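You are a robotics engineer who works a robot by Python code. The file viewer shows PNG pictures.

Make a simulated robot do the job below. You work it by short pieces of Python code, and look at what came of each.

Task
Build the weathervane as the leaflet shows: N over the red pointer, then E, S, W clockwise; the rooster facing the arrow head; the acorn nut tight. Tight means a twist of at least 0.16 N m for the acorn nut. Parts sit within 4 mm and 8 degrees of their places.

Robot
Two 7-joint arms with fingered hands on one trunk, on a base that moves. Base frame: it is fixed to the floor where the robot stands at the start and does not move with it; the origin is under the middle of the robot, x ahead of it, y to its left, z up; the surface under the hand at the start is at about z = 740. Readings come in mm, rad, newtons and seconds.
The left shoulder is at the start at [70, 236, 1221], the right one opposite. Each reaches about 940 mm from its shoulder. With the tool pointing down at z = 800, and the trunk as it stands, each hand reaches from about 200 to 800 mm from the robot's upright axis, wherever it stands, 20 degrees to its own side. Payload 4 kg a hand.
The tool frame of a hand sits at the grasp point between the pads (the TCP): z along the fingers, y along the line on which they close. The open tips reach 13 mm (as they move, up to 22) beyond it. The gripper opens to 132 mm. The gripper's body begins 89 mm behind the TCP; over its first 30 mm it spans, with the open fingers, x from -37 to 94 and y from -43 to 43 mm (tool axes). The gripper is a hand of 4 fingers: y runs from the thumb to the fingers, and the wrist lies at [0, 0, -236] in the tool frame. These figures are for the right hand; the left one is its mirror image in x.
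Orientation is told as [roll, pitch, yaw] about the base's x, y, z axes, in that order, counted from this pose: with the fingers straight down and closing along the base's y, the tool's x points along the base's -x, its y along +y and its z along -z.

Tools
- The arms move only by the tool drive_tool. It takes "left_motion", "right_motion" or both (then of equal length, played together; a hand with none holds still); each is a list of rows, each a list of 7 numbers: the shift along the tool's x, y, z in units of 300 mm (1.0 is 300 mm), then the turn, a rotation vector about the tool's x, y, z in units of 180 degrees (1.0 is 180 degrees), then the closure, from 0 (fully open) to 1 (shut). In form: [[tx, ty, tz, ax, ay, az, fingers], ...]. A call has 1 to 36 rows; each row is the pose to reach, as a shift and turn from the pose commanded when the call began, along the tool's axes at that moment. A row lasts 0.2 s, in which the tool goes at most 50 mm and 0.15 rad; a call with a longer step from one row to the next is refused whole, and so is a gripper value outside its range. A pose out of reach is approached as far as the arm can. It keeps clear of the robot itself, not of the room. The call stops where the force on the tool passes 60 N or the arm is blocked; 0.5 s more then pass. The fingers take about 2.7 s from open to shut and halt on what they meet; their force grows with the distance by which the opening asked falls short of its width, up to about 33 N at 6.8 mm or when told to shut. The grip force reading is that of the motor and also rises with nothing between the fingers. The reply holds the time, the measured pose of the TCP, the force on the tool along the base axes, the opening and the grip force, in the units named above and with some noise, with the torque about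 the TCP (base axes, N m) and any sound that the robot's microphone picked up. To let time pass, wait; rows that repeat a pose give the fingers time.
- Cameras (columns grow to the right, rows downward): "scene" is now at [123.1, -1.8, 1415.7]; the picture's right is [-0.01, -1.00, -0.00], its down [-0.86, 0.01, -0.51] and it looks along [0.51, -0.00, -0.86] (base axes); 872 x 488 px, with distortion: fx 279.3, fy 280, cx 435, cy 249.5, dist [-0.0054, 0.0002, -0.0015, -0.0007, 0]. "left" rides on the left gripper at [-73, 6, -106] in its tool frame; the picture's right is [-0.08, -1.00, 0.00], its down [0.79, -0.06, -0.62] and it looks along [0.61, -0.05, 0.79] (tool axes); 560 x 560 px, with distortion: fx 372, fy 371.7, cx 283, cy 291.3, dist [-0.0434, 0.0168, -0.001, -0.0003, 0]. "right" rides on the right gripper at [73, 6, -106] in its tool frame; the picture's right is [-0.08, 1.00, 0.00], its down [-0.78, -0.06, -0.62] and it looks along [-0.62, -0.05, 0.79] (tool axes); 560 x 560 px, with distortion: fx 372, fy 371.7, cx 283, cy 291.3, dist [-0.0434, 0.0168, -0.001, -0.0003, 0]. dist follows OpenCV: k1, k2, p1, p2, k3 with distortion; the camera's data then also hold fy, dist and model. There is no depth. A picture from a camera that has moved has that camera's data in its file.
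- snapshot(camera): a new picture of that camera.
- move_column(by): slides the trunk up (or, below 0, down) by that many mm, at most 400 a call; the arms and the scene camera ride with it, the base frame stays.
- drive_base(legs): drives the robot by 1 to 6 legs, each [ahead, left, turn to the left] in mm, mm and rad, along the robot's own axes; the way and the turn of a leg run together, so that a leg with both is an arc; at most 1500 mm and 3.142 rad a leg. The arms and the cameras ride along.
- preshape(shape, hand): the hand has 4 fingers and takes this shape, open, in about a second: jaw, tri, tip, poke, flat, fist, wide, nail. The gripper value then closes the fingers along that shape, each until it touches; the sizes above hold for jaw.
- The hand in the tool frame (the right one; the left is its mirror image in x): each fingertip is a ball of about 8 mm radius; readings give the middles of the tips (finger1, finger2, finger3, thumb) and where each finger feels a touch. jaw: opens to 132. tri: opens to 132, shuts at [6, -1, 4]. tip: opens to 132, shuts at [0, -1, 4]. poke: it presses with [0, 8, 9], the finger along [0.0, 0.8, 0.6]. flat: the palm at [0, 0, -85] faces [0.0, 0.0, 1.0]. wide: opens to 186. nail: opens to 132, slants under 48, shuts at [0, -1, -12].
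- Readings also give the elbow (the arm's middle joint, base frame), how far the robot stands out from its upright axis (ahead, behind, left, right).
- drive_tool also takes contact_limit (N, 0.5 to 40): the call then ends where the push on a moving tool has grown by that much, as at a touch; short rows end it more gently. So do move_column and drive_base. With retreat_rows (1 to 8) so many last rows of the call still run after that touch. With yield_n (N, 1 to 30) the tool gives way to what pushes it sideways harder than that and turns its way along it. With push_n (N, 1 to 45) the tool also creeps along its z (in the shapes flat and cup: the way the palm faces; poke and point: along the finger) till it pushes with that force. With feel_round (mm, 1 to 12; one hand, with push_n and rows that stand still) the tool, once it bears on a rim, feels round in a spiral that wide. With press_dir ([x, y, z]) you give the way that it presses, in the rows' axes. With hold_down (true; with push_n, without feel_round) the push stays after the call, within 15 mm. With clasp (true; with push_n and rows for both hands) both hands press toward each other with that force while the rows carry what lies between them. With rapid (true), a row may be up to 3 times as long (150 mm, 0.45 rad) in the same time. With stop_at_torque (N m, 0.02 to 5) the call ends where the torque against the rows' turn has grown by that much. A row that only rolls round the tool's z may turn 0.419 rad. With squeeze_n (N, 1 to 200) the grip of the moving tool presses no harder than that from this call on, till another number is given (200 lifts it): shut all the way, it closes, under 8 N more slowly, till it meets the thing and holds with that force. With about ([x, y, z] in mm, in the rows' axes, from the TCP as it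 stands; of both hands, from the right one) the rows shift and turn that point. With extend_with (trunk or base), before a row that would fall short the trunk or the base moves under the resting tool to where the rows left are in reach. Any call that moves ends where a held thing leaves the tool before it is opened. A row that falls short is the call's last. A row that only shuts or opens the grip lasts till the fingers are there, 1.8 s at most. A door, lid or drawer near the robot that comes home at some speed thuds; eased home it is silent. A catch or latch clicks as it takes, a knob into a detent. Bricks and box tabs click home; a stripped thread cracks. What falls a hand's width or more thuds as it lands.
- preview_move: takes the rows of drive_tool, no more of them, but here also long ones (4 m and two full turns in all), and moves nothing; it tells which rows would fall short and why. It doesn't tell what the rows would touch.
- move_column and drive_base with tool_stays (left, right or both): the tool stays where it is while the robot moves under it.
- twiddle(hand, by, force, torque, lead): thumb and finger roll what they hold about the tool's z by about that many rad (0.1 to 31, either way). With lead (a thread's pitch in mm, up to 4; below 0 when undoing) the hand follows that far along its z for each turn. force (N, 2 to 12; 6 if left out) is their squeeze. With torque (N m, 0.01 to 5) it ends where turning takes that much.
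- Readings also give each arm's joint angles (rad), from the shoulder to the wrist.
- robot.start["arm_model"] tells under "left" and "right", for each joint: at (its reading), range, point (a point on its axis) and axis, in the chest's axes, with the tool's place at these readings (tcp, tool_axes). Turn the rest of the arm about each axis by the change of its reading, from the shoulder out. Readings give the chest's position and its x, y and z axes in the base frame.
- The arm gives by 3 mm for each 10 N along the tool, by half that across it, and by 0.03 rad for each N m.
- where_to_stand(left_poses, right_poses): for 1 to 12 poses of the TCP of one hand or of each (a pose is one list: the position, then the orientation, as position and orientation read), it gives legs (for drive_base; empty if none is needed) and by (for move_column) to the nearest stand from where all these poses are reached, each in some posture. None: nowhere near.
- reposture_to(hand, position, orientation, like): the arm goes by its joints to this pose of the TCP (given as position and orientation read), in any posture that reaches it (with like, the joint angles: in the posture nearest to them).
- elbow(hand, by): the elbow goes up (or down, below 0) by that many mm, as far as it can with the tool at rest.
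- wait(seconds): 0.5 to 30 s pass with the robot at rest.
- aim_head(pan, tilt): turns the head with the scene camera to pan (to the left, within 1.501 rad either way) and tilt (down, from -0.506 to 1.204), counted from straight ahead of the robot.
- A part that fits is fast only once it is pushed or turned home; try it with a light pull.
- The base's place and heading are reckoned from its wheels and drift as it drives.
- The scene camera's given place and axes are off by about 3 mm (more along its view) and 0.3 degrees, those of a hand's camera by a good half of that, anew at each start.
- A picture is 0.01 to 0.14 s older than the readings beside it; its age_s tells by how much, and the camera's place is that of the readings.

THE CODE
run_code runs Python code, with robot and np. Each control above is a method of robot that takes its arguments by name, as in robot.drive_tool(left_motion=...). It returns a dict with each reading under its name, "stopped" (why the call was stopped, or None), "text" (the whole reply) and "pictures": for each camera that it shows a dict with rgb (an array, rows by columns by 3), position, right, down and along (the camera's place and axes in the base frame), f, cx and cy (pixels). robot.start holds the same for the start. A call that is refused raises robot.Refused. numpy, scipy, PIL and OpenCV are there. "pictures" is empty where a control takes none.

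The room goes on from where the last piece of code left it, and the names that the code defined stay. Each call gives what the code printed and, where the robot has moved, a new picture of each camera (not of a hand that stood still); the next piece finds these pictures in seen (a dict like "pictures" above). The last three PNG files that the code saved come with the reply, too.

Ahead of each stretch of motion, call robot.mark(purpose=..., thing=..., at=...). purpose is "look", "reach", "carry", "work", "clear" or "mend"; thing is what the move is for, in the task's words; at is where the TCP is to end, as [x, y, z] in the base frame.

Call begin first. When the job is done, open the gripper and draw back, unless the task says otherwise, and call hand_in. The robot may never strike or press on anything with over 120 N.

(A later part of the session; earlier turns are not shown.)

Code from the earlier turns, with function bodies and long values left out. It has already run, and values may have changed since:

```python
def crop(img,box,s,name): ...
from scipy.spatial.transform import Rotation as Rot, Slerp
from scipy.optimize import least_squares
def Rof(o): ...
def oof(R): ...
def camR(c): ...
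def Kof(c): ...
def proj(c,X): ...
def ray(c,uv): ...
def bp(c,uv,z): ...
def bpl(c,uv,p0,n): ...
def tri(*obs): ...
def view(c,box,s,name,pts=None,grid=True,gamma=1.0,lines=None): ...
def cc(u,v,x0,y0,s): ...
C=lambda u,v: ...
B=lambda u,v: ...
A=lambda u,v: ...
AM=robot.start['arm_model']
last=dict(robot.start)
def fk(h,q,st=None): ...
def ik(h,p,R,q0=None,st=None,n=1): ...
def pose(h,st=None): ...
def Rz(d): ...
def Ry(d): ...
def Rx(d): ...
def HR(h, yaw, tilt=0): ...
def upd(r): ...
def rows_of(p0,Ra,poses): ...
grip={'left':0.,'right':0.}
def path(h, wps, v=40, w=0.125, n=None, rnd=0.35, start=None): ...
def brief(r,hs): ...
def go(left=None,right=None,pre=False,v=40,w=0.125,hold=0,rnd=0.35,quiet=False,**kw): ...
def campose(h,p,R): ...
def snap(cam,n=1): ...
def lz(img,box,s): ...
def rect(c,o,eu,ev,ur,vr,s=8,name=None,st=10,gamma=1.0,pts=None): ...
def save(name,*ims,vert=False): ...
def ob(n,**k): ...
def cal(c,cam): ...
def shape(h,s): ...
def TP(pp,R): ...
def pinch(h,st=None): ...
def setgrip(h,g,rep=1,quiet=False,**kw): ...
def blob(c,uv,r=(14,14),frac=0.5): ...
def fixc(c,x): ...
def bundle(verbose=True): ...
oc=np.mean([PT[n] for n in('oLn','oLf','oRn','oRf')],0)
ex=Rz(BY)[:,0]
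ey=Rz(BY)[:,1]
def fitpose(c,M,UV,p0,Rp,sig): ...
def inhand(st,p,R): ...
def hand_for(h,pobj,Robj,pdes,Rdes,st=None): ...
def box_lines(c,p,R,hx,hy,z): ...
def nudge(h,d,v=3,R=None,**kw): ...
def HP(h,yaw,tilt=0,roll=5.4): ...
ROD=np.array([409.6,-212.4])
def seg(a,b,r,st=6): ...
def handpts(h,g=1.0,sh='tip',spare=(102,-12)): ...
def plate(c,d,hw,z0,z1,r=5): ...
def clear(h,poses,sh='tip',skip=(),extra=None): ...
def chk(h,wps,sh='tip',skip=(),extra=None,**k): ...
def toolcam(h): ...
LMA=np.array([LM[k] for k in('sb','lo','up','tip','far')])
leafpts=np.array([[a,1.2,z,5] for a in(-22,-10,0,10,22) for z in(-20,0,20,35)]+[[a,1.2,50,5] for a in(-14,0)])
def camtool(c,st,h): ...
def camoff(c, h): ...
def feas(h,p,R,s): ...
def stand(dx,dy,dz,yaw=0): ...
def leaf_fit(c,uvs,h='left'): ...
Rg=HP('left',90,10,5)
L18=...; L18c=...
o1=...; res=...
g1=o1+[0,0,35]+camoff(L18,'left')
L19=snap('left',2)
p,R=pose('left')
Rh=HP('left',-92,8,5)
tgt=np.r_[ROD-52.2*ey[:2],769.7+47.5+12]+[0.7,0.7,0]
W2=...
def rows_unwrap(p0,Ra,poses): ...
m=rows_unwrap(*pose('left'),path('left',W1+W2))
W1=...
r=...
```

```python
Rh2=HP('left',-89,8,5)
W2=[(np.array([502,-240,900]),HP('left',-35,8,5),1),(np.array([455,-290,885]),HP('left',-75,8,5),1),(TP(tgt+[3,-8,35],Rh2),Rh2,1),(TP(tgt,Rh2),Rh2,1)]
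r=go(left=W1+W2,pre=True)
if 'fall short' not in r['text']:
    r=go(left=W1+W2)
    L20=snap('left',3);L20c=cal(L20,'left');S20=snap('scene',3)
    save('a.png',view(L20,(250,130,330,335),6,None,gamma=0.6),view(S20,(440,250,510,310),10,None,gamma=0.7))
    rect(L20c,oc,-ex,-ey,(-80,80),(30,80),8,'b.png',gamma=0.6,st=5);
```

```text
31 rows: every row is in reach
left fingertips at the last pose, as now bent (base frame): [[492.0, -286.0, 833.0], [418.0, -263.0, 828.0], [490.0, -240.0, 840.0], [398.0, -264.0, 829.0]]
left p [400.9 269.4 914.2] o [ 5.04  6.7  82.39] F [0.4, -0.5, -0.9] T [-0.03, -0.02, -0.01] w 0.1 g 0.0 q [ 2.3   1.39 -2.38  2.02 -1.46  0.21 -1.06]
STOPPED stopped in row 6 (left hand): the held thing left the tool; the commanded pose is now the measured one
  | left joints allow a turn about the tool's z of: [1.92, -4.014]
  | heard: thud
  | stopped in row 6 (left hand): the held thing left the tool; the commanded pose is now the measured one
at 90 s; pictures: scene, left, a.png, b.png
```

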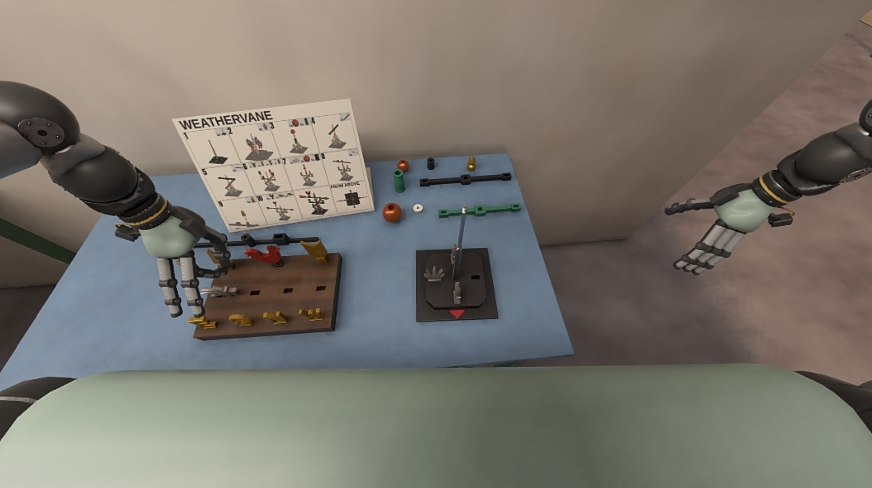

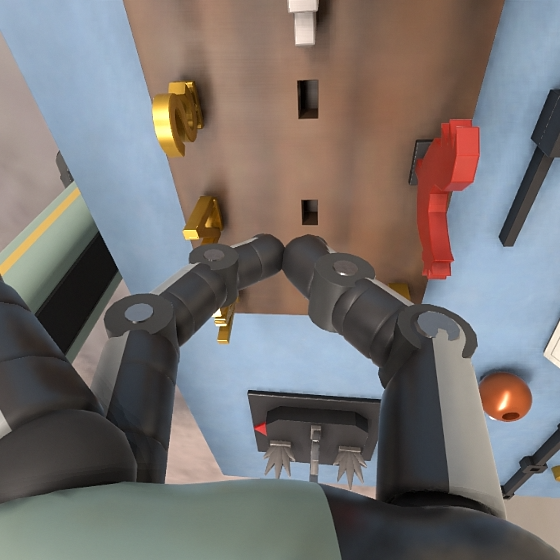

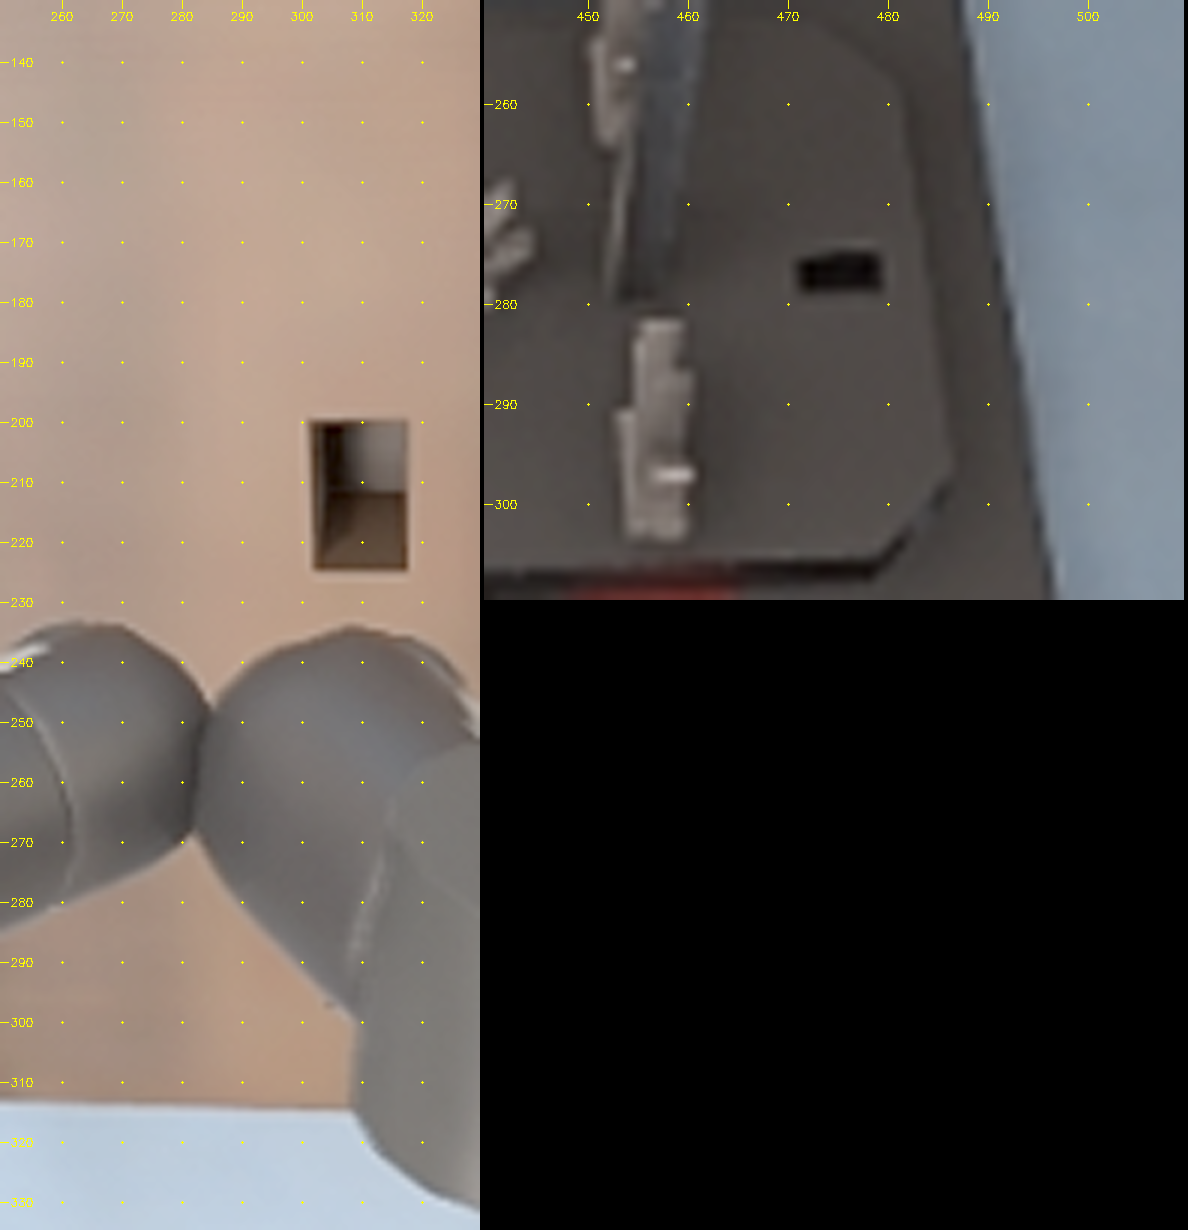

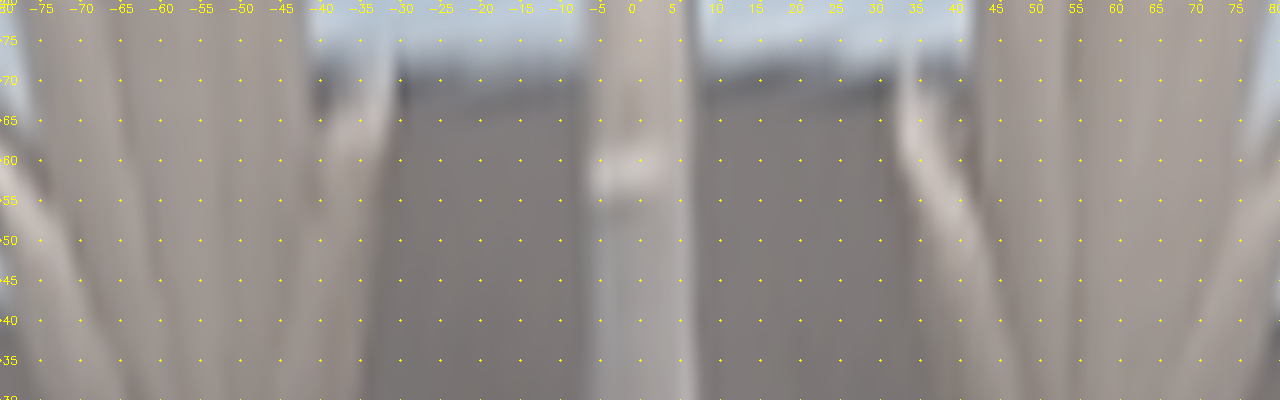

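```python
S20=snap('scene',6);S20c=cal(S20,'scene')
save('a.png',view(S20,(180,255,270,335),10,None,gamma=0.7),view(L20,(265,0,345,130),7,None))
print(last['left_fingertips'])
for uv in[(296,44),(315,44),(290,11),(319,11)]: print([bp(L20c,uv,z) for z in(775,790,805)])
```

```text
[[-22.2, 101.7, -11.1], [0.0, 5.6, 5.7], [23.6, 101.0, -11.1], [-0.9, -11.1, 4.2]]
[array([400.96, 311.74, 775.  ]), array([402.18, 314.41, 790.  ]), array([403.39, 317.08, 805.  ])]
[array([411.42, 311.27, 775.  ]), array([411.98, 313.97, 790.  ]), array([412.54, 316.68, 805.  ])]
[array([398.43, 326.85, 775.  ]), array([399.8 , 328.58, 790.  ]), array([401.18, 330.31, 805.  ])]
[array([413.63, 326.08, 775.  ]), array([414.05, 327.86, 790.  ]), array([414.47, 329.63, 805.  ])]
at 90 s; pictures: a.png
```

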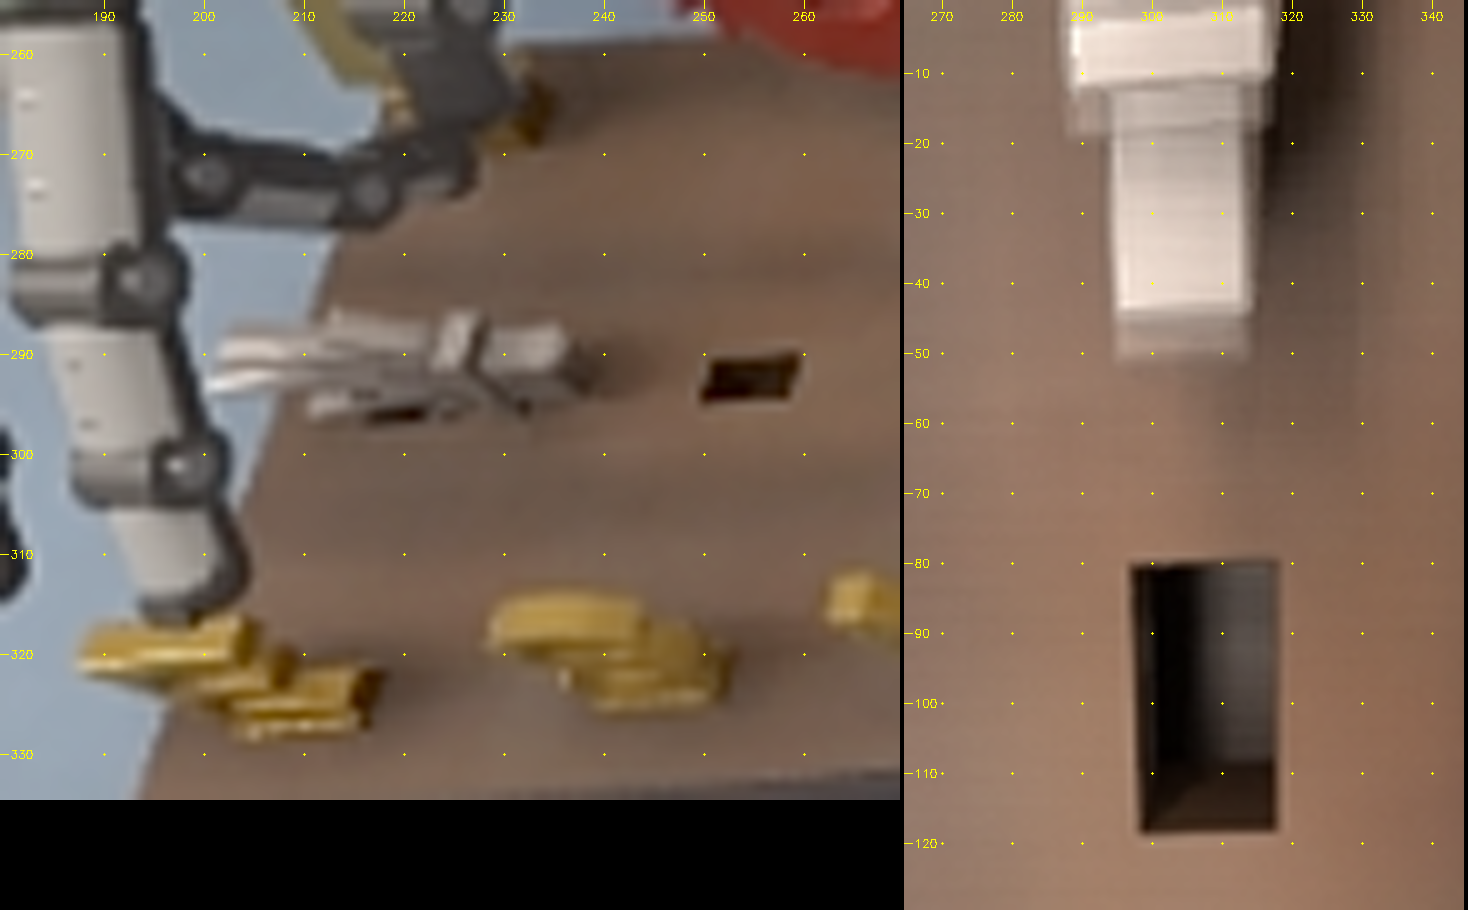

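```python
grip['left']=1.0
Rg=HP('left',90,4,4); gp=np.array([406.5,343,802])
robot.mark(purpose='mend',thing='leaf',at=list(TP(gp,Rg)))
W=[(TP(gp+[0,-15,85],Rg),Rg,0.84),(TP(gp+[0,0,48],Rg),Rg,0.82)]
r=go(left=W,pre=True)
if 'fall short' not in r['text']:
    r=go(left=W,v=25)
    L21=snap('left',3);L21c=cal(L21,'left');S21=snap('scene',6);S21c=cal(S21,'scene')
    save('a.png',view(L21,(250,80,345,270),6,None,gamma=0.8),rect(S20c,[402,0,0],[0,-1,0],[0,0,1],(-400,-300),(755,835),8,gamma=0.7))
```

```text
5 rows: every row is in reach
left fingertips at the last pose, as now bent (base frame): [[308.0, 367.0, 870.0], [403.0, 342.0, 847.0], [307.0, 321.0, 874.0], [419.0, 342.0, 848.0]]
left p [408.7 343.1 853.5] o [ 4.3   3.72 89.84] F [0.7, 0.7, -0.5] T [-0.01, 0.02, 0.0] w 22.3 g 0.0 q [ 2.18  1.46 -2.41  1.83 -1.37  0.09 -1.18]
  | left joints allow a turn about the tool's z of: [1.745, -4.189]
at 92 s; pictures: scene, left, a.png
```

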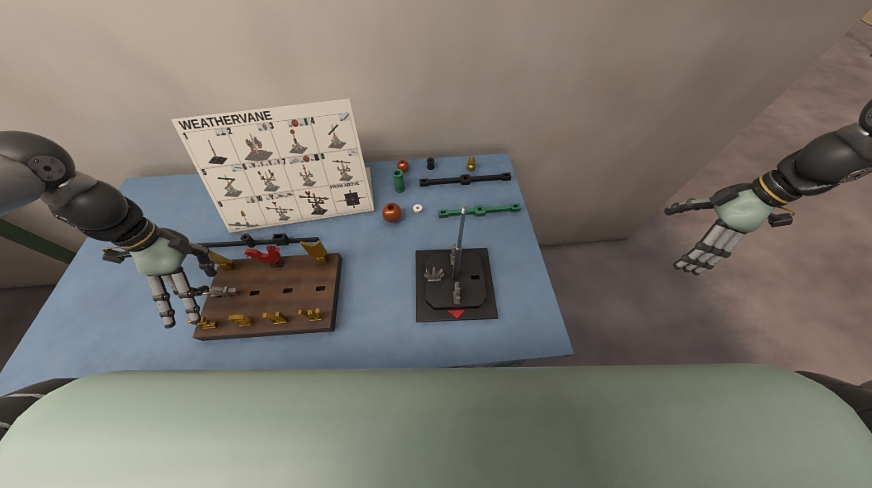

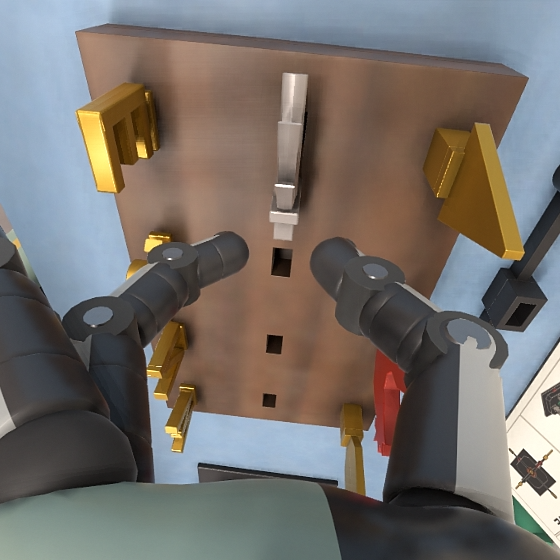

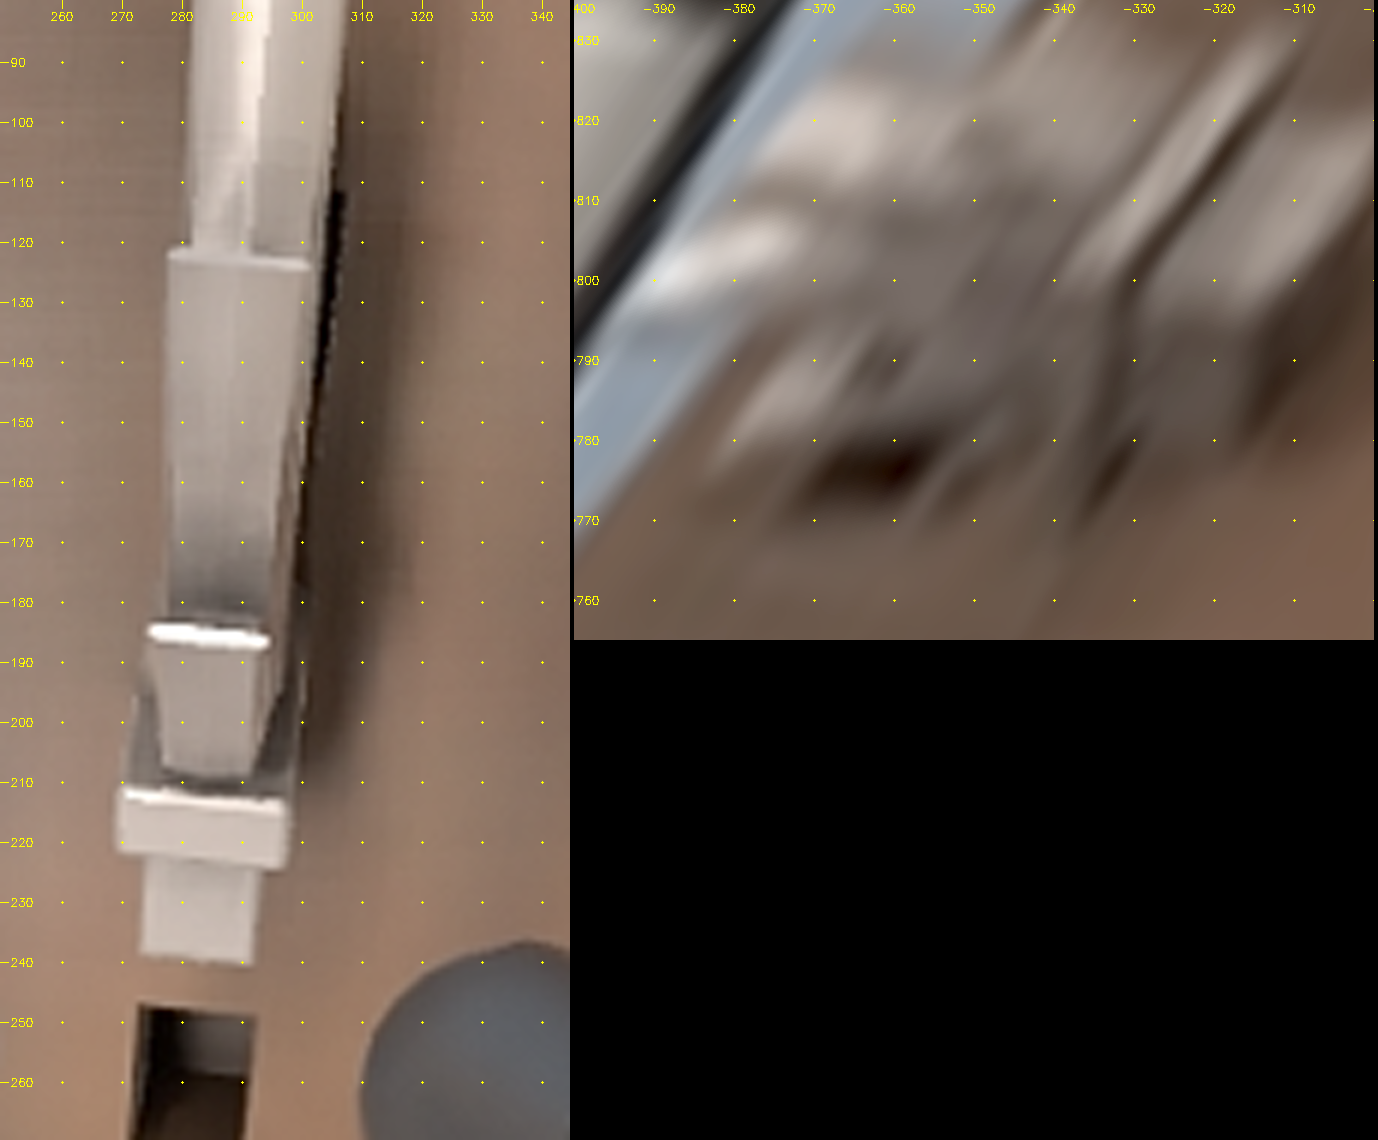

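```python
LT=dict(tab=(10,-16),sb=(15.5,0),st=(15.5,4.5),lo=(23.7,24.5),up=(18.55,49.1),tip=(0,60.2),far=(-18.55,49.1))
def LTM(keys,sg=1): return np.array([[0,sg*LT[k][0],LT[k][1]] for k in keys])
view(L21,(270,60,320,130),8,'a.png')
keys=['tab','sb','st','lo','up','tip']
pf,Rf,x,res=fitpose(L21c,LTM(keys,-1),[(282.4,239.6),(283.2,223.3),(283.5,212),(284.3,185.6),(289.5,122.5),(295.3,73.3)],np.array([406.5,333,786]),Rx(-80),[5,5,2,.3,.1,.1])
print(pf,Rot.from_matrix(Rf).as_euler('xyz',degrees=True),res.ravel())
print('low side',pf+LTM(['tab','sb','lo','up'])@Rf.T)
print(pf+np.array([[0,-11,14],[0,-10,17]])@Rf.T)
def feas2(h,p,R):
    q,e=ik(h,np.array(p,float),R,None,None); rg=np.array(AM[h]['range']); m=np.minimum(q-rg[:,0],rg[:,1]-q)
    return feas(h,p,R,last)
for pos in([540,-60,900],[560,-40,880]):
    print(pos,feas('left',pos,HP('left',-90,-45),last),feas('right',np.array(pos)+[0,-20,15],HP('right',90,45),last),feas('left',pos,HP('left',-60,-55),last),feas('right',np.array(pos)+[10,-15,15],HP('right',120,35),last))
```

```text
[407.34 333.66 788.56] [-83.64  -0.5    0.38] [-0.    0.05 -0.13 -1.92  0.09  1.68  0.11  0.48 -0.08 -0.55  0.01  0.27]
low side [[407.54 318.87 776.85]
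 [407.46 335.38 773.16]
 [407.34 360.64 767.73]
 [407.11 384.51 775.57]]
[[407.14 346.35 801.05]
 [407.13 349.45 800.39]]
[540, -60, 900] 0.50(j5) 0.61(j5) 0.35(j7) 0.37(j2)
[560, -40, 880] 0.52(j5) 0.61(j5) 0.37(j7) 0.24(j2)
at 92 s; pictures: a.png
```

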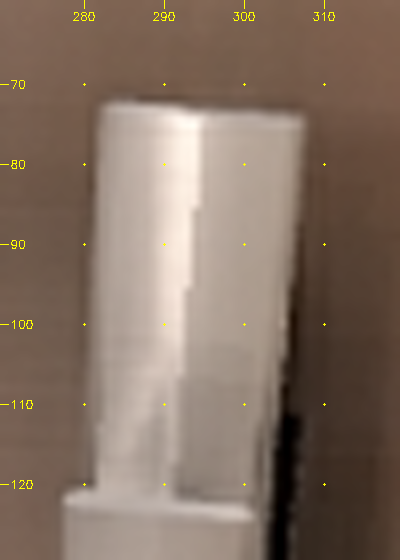

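```python
Rg=HP('left',90,2,5)
gp=pf+Rf@np.array([0,-12,16])+camoff(L21,'left')+[0,0,-0.7]; print(gp,TP(gp,Rg))
r=go(left=[(TP(gp+[0,0,22],Rg),Rg,0.82),(TP(gp,Rg),Rg,0.82)],v=10,contact_limit=3)
L22=snap('left',2)
view(L22,(220,110,350,335),5,'a.png',gamma=0.8,pts=proj(cal(L22,'left'),np.vstack([pf+LTM(keys,-1)@Rf.T,pinch('left')])));
```

```text
[406.4  348.87 802.55] [406.95 349.   806.51]
left p [408.1 348.7 807.2] o [ 4.93  2.06 90.18] F [0.2, -0.7, 0.3] T [0.04, -0.01, -0.01] w 22.9 g 0.0 q [ 1.92  1.43 -2.28  1.77 -1.26  0.04 -1.18]
  | left joints allow a turn about the tool's z of: [1.745, -4.189]
at 94 s; pictures: scene, left, a.png
```

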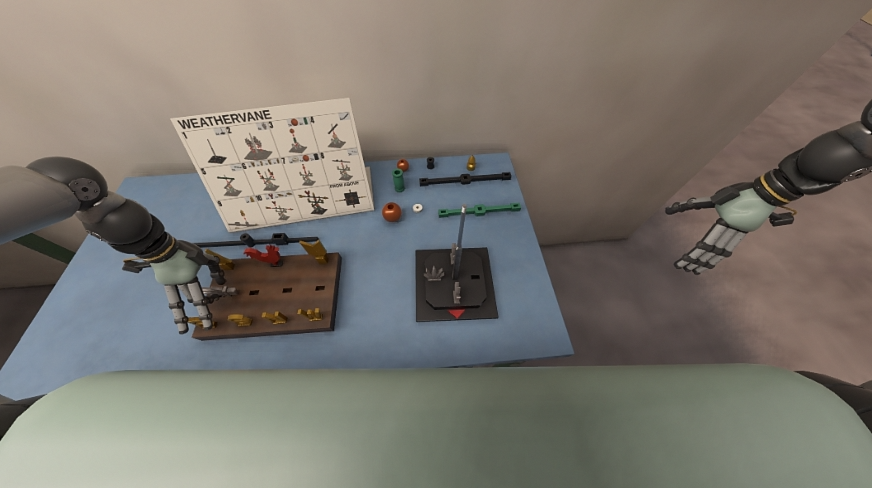

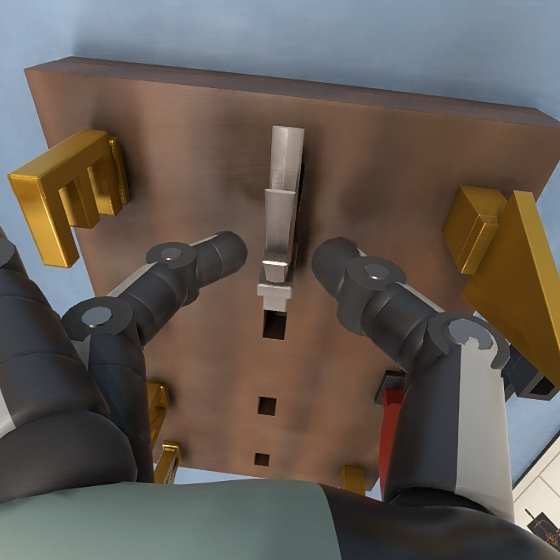

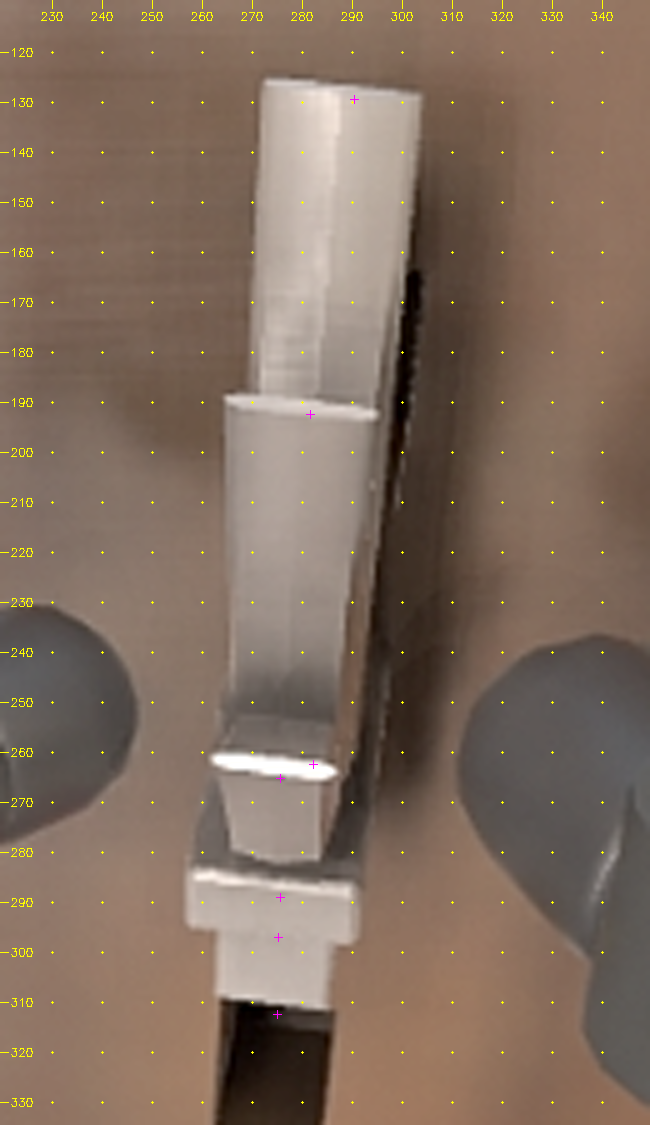

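```python
p,R=pose('left')
r=go(left=[(p+[-0.4,0,-3.2],R,0.86)],quiet=True)
L22=snap('left',2);L22st=dict(last)
r=setgrip('left',1.0,squeeze_n=14)
st_g=dict(last)
p,R=pose('left')
r=go(left=[(p+[0,0,42],R,1)],v=12)
print(r['left_fingertips'])
L23=snap('left',2)
save('a.png',view(L22,(220,110,350,335),5,None,gamma=0.8),view(L23,(220,110,350,335),5,None,gamma=0.8))
```

```text
left p [407.6 348.7 803.3] o [ 5.04  2.06 90.18] F [0.0, 0.1, 1.0] T [0.02, -0.01, 0.02] w 5.9 g 14.5 q [ 1.9   1.43 -2.28  1.77 -1.25  0.04 -1.18]
  | left_touch: [-, [-0.8, 4.7, 4.3], -, [0.1, -5.3, 4.3]]
  | left joints allow a turn about the tool's z of: [1.745, -4.189]
[[-23.0, 95.2, -5.9], [-0.3, 10.1, 5.5], [23.4, 90.6, -1.9], [0.4, -11.5, 2.8]]
left p [407.9 347.9 845.1] o [ 4.93  2.23 90.18] F [0.5, -0.8, 0.1] T [-0.01, 0.0, 0.02] w 5.6 g 14.5 q [ 1.98  1.47 -2.21  1.81 -1.4   0.05 -1.18]
  | left_touch: [-, [-0.3, 5.1, 3.7], -, [0.0, -5.5, 4.0]]
  | left joints allow a turn about the tool's z of: [1.745, -4.189]
[[-22.9, 84.5, 0.9], [-0.3, 10.1, 5.5], [23.2, 89.1, -1.3], [0.4, -11.5, 2.8]]
at 98 s; pictures: scene, left, a.png
```

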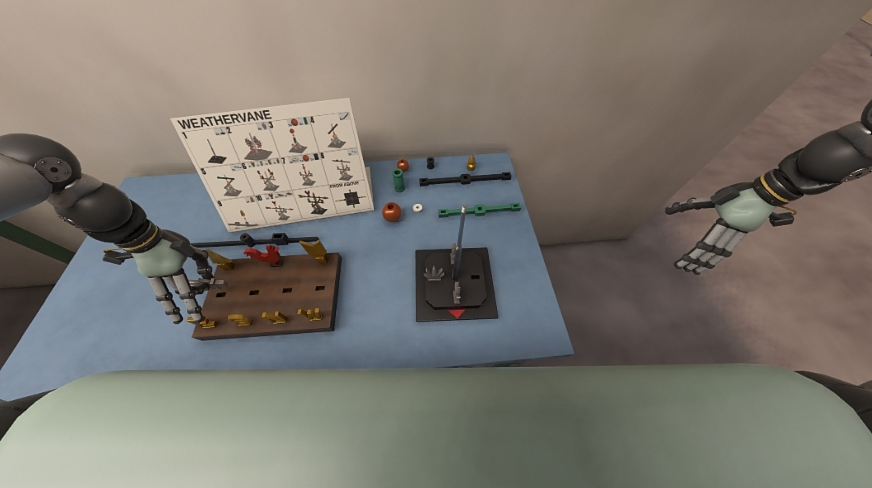

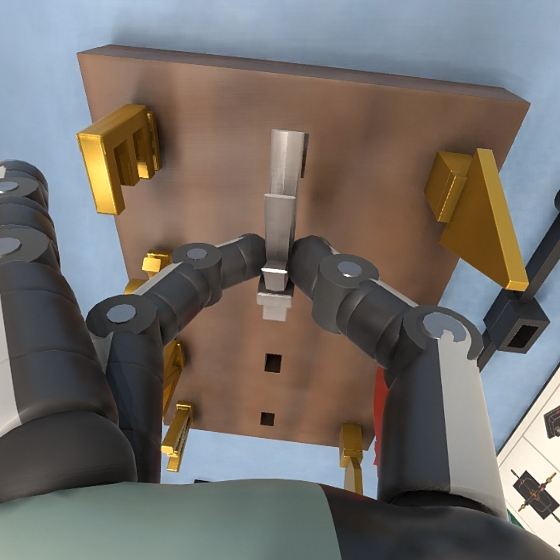

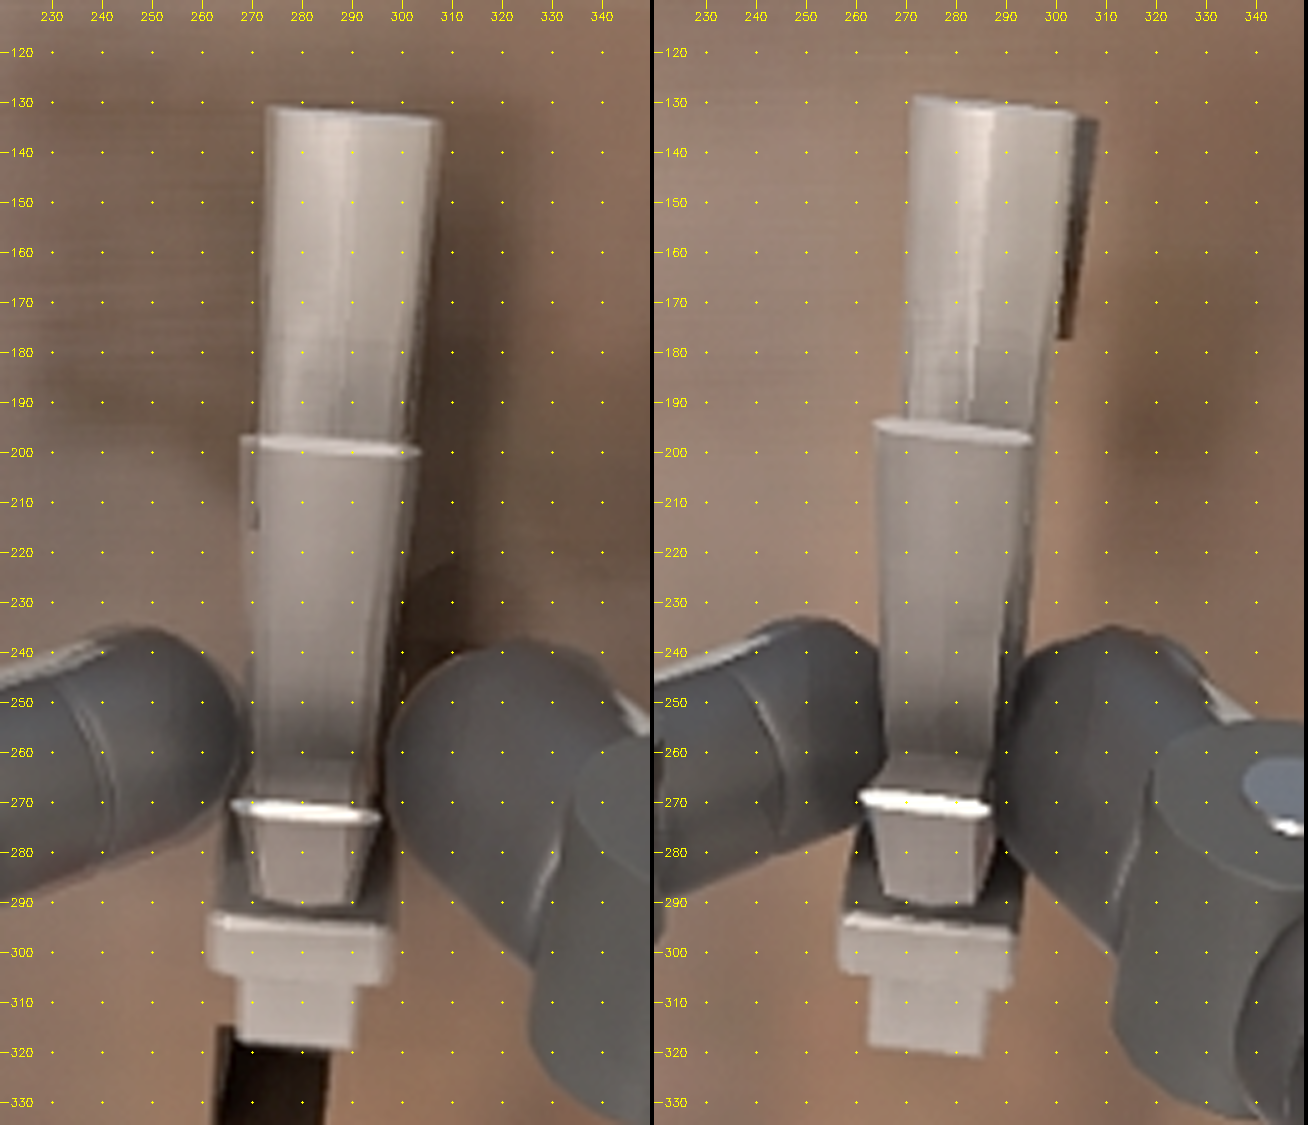

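```python
L23c=cal(L23,'left')
a,Ra=pose('left'); off=camoff(L23,'left')
pg=a+Ra@(pose('left',st_g)[1].T@(pf+camoff(L21,'left')-pose('left',st_g)[0]))
pf2,Rf2,x,res=fitpose(L23c,LTM(keys,-1),[(274,319.8),(274,305.6),(274.3,294.2),(273.8,270.2),(279.3,195.8),(287.5,130.5)],pg-off,Rf,[3,1.5,1.5,.1,.1,.1])
print(pf2,Rot.from_matrix(Rf2).as_euler('xyz',degrees=True),x[:3],res.ravel())
LIN=(Ra.T@(pf2+off-a),Ra.T@Rf2); print('pinch in leaf',Rf2.T@(pinch('left')-pf2-off))
RLh=HP('left',-70,-45,5); pLh=np.array([545,-70,912.])
lp=pLh+RLh@LIN[0]; lR=RLh@LIN[1]; print('leaf at pass',lp,lR)
# right hand frame relative to the upright leaf: camera on the leaf's +a side
Rrel=HP('right',-90,10,5)
RRh=lR@Rrel; pp=lp+lR@np.array([0,1,35]); pRh=TP(pp,RRh); print(pRh,np.degrees(oof(RRh)))
pRpre=pRh+lR@np.array([0,5,48])
def hh(pl_,Rl_,gl,pr_,Rr_,gr,shl='tip',shr='tip'):
    A_=handpts('left',gl,shl);B_=handpts('right',gr,shr)
    X=pl_+A_[:,:3]@Rl_.T;Y=pr_+B_[:,:3]@Rr_.T
    D=np.linalg.norm(X[:,None]-Y[None],axis=2)-A_[:,3][:,None]-B_[None,:,3]; i,j=np.unravel_index(D.argmin(),D.shape)
    return round(D.min(),1),A_[i],B_[j]
print(hh(pLh,RLh,0.95,pRh,RRh,0.84),hh(pLh,RLh,0.95,pRh,RRh,0.95),hh(pLh,RLh,0.8,pRh,RRh,0.95))
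p,R=pose('left')
WL=[(p+[-3,-70,45],R,1),(np.array([410,180,930]),HP('left',60,-5,5),1),(np.array([480,40,935]),HP('left',-5,-25,5),1),(pLh,RLh,1)]
WR=[(np.array([560,-450,950]),HP('right',95,30,5),0.6),(pRpre+lR@np.array([0,20,60]),RRh,0.8),(pRpre,RRh,0.8)]
chk('left',WL,skip=('l1',));chk('right',WR)
r=go(left=WL,right=WR,pre=True,v=34,w=0.125)
```

```text
[407.23 333.3  831.53] [-84.85  -0.2    0.92] [ 0.1  -7.16 -1.62] [ 0.   -0.1  -0.06 -1.96  0.09  1.34  0.08  0.48 -0.07 -0.6  -0.    0.51]
pinch in leaf [ 1.6  -7.64 15.22]
leaf at pass [545.88 -69.34 892.26] [[-0.94  0.27  0.22]
 [-0.35 -0.74 -0.57]
 [ 0.01 -0.61  0.79]]
[555.45 -92.55 922.04] [  5.93 -47.61 109.72]
(np.float64(3.2), array([ 0. , 11.3,  5. ,  9. ]), array([  0.  , -20.56,   4.  ,  10.  ])) (np.float64(1.5), array([ 0. , 11.3,  5. ,  9. ]), array([  0. , -13.3,   4. ,  10. ])) (np.float64(2.6), array([ 0. , 21.2,  5. ,  9. ]), array([  0. , -13.3,   4. ,  10. ]))
clear {'E': (19, 0), 'head': (12, 0)}
clear {}
28 rows: left hand would fall short: row 27, 28 (row 27: joint 3, 7 at its end (1 is at the shoulder); short by 10.0 mm and 0.105 rad; another posture of the arm reaches the last pose; with extend_with the robot looks for a place from which the rows are in reach)
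left fingertips at the last pose, as now bent (base frame): [[628.0, -51.0, 932.0], [555.0, -69.0, 908.0], [620.0, -18.0, 901.0], [535.0, -76.0, 908.0]]
right fingertips at the last pose, as now bent (base frame): [[505.0, -166.0, 941.0], [499.0, -151.0, 958.0], [494.0, -137.0, 975.0], [636.0, -92.0, 949.0]]
at 98 s; pictures: scene
```

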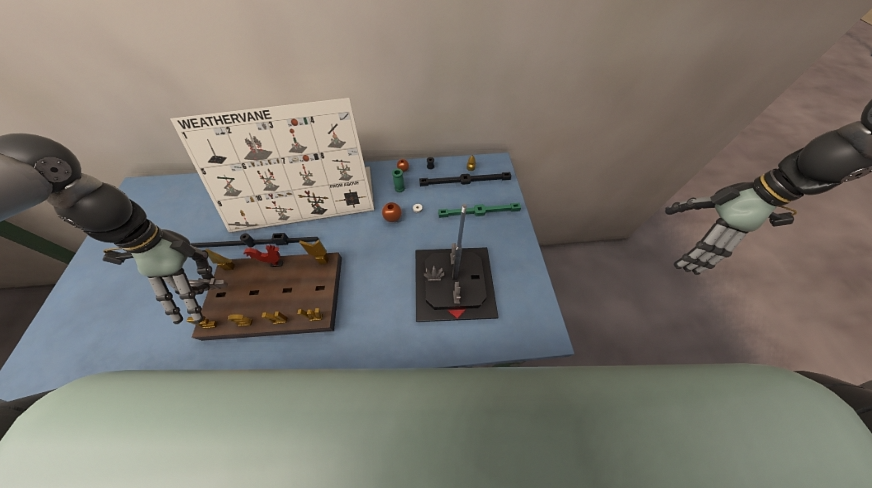

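```python
RLh=HP('left',-53,-48,5); pLh=np.array([550,-80,912.])
lp=pLh+RLh@LIN[0]; lR=RLh@LIN[1]
RRh=lR@Rrel; pp=lp+lR@np.array([0,1.5,36]); pRh=TP(pp,RRh); print(pRh,np.degrees(oof(RRh)))
pRpre=pRh+lR@np.array([0,5,45])
WL=[(p+[-3,-70,45],R,1),(np.array([410,180,930]),HP('left',60,-5,5),1),(np.array([480,40,935]),HP('left',0,-25,5),1),(pLh,RLh,1)]
WR=[(np.array([565,-450,950]),HP('right',100,28,5),0.6),(pRpre+lR@np.array([0,20,60]),RRh,0.8),(pRpre,RRh,0.8)]
chk('left',WL,skip=('l1',));chk('right',WR)
r=go(left=WL,right=WR,pre=True,v=30,w=0.11)
if 'fall short' not in r['text']:
    robot.mark(purpose='mend',thing='leaf',at=list(pLh))
    shape('right','tip')
    r=go(left=WL,right=WR,v=30,w=0.11)
    print(r['left_fingertips'],r['right_fingertips'])
    L24=snap('left',3);R24=snap('right',3)
    save('a.png',view(L24,(220,110,350,335),5,None,gamma=0.8),view(R24,(210,60,370,285),5,None,gamma=0.8))
```

```text
[566.85 -98.84 923.86] [  5.91 -44.61 126.74]
clear {'E': (19, 0), 'head': (12, 0)}
clear {}
29 rows: every row is in reach
left fingertips at the last pose, as now bent (base frame): [[623.0, -37.0, 932.0], [559.0, -76.0, 908.0], [607.0, -8.0, 900.0], [542.0, -88.0, 908.0]]
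right fingertips at the last pose, as now bent (base frame): [[538.0, -182.0, 943.0], [528.0, -169.0, 960.0], [518.0, -156.0, 976.0], [641.0, -72.0, 949.0]]
[[23.0, 101.6, -10.3], [0.7, 73.7, 5.1], [-22.9, 100.7, -10.8], [0.1, -75.9, 3.7]] 131.9
left p [549.1 -80.2 911.4] o [  5.39 -47.9  -52.94] F [-0.6, -1.1, -0.2] T [0.04, -0.03, 0.04] w 5.6 g 14.1 q [ 1.87  0.88 -2.32  2.2  -0.22 -0.45 -2.99]
right p [ 587.9 -123.3  958.5] o [  6.13 -44.52 126.28] F [0.3, -0.3, 0.5] T [0.01, -0.01, 0.04] w 26.3 g 0.1 q [ 1.75 -0.07 -2.38  0.73 -0.6   1.48 -0.94]
  | left_touch: [-, [-0.4, 5.9, 3.8], -, [0.0, -4.3, 4.4]]
  | left joints allow a turn about the tool's z of: [0.0, -6.109]
  | right joints allow a turn about the tool's z of: [4.363, -3.491]
[[-22.9, 84.5, 0.9], [-0.3, 10.1, 5.5], [22.7, 89.3, -1.8], [0.4, -11.5, 2.8]] [[23.2, 101.8, -10.7], [-0.3, 20.8, 4.5], [-21.9, 102.7, -11.6], [0.1, -23.0, 3.2]]
at 106 s; pictures: scene, right, left, a.png
```

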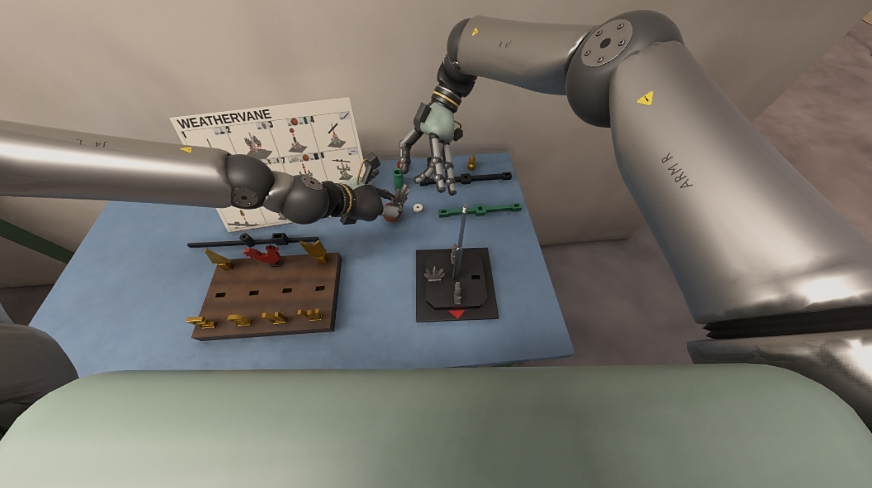

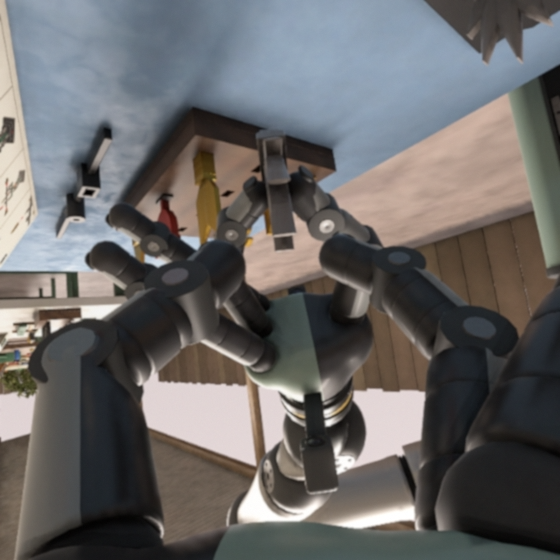

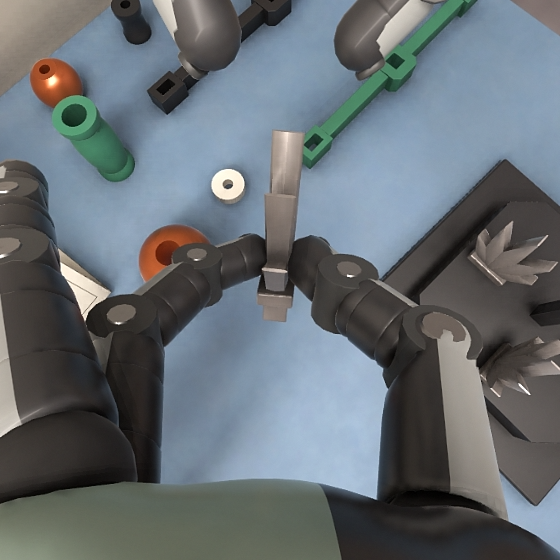

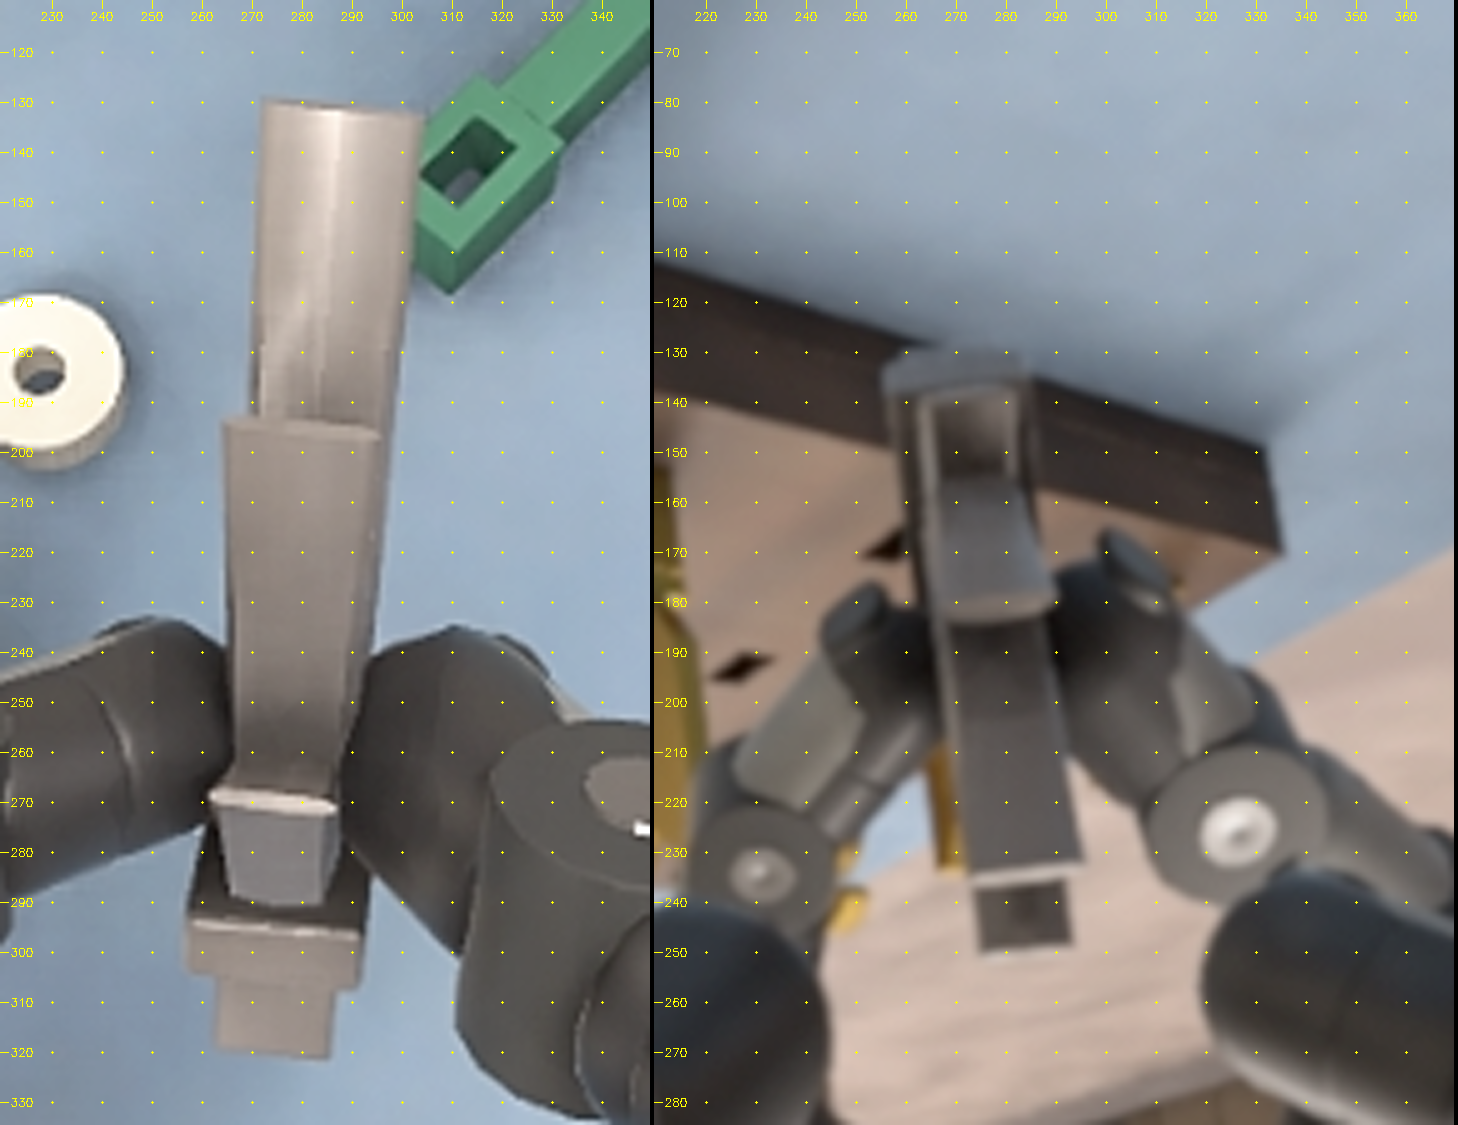

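```python
L24c=cal(L24,'left');R24c=cal(R24,'right')
uvL=np.array([(274,319.8),(274,305.6),(274.3,294.2),(273.8,270.2),(279.3,195.5),(287.5,131)])
kR=['sb','lo','up','tip','far'];uvR=np.array([(270.5,129.7),(272.5,138),(278,181.3),(284.3,234.3),(283.8,249.3)])
def f(x):
    R=lR@Rot.from_rotvec(x[3:6]).as_matrix(); p=lp+x[:3]
    return np.r_[((proj(L24c,p+x[6:9]+LTM(keys,-1)@R.T)-uvL)/0.8).ravel(),((proj(R24c,p+LTM(kR)@R.T)-uvR)/0.6).ravel(),x[6:9]/1.3]
s_=least_squares(f,np.zeros(9)); print(s_.x[:3],np.degrees(s_.x[3:6]),s_.x[6:],s_.fun)
lp2=lp+s_.x[:3]; lR2=lR@Rot.from_rotvec(s_.x[3:6]).as_matrix()
print('left pinch in leaf',lR2.T@(pinch('left')-camoff(L24,'left')-lp2-s_.x[6:]))
RRh=lR2@Rrel; pRh=TP(lp2+camoff(R24,'right')+lR2@np.array([0,1.5,36]),RRh); print(pRh,np.degrees(oof(RRh)),camoff(R24,'right'))
r=go(right=[(pRh+lR2@np.array([0,2,20]),RRh,0.82),(pRh,RRh,0.82)],v=10,contact_limit=2.5)
brief(r,['left'])
L25=snap('left',3);R25=snap('right',3)
save('a.png',view(L25,(200,110,370,335),4,None,gamma=0.8),view(R25,(200,150,370,345),5,None,gamma=0.7))
```

```text
[-1.   -1.26 -2.51] [ 0.81 -0.16 -0.09] [0.48 1.11 1.75] [ 0.61 -1.    0.19 -2.78  0.34  1.48 -0.28  1.3  -0.64  0.65  0.25 -0.22 -0.7   1.49 -0.06  0.12  0.53 -2.14 -0.54  0.41  0.58  0.83  0.37  0.85  1.34]
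left pinch in leaf [ 1.51 -7.52 14.73]
[ 566.47 -100.4   922.51] [  6.16 -43.8  126.59] [ 0.81 -0.72  0.82]
right p [ 565.1 -100.   920.2] o [  6.3  -43.83 126.91] F [-0.4, 0.2, 0.7] T [0.02, 0.02, -0.01] w 24.7 g 0.0 q [ 1.71 -0.07 -2.33  0.81 -0.62  1.36 -0.94]
  | left_touch: [-, [-1.1, 5.4, 4.2], -, [-0.1, -5.6, 3.9]]
  | right joints allow a turn about the tool's z of: [4.538, -2.793]
left p [549.2 -79.8 911.3] o [  5.33 -48.01 -52.88] F [-1.0, 1.0, -0.6] T [0.0, -0.04, 0.01] w 5.6 g 14.4 q [ 1.87  0.88 -2.32  2.2  -0.22 -0.45 -2.99]
  | left_touch: [-, [-1.1, 5.4, 4.2], -, [-0.1, -5.6, 3.9]]
  | right joints allow a turn about the tool's z of: [4.538, -2.793]
at 108 s; pictures: scene, right, a.png
```

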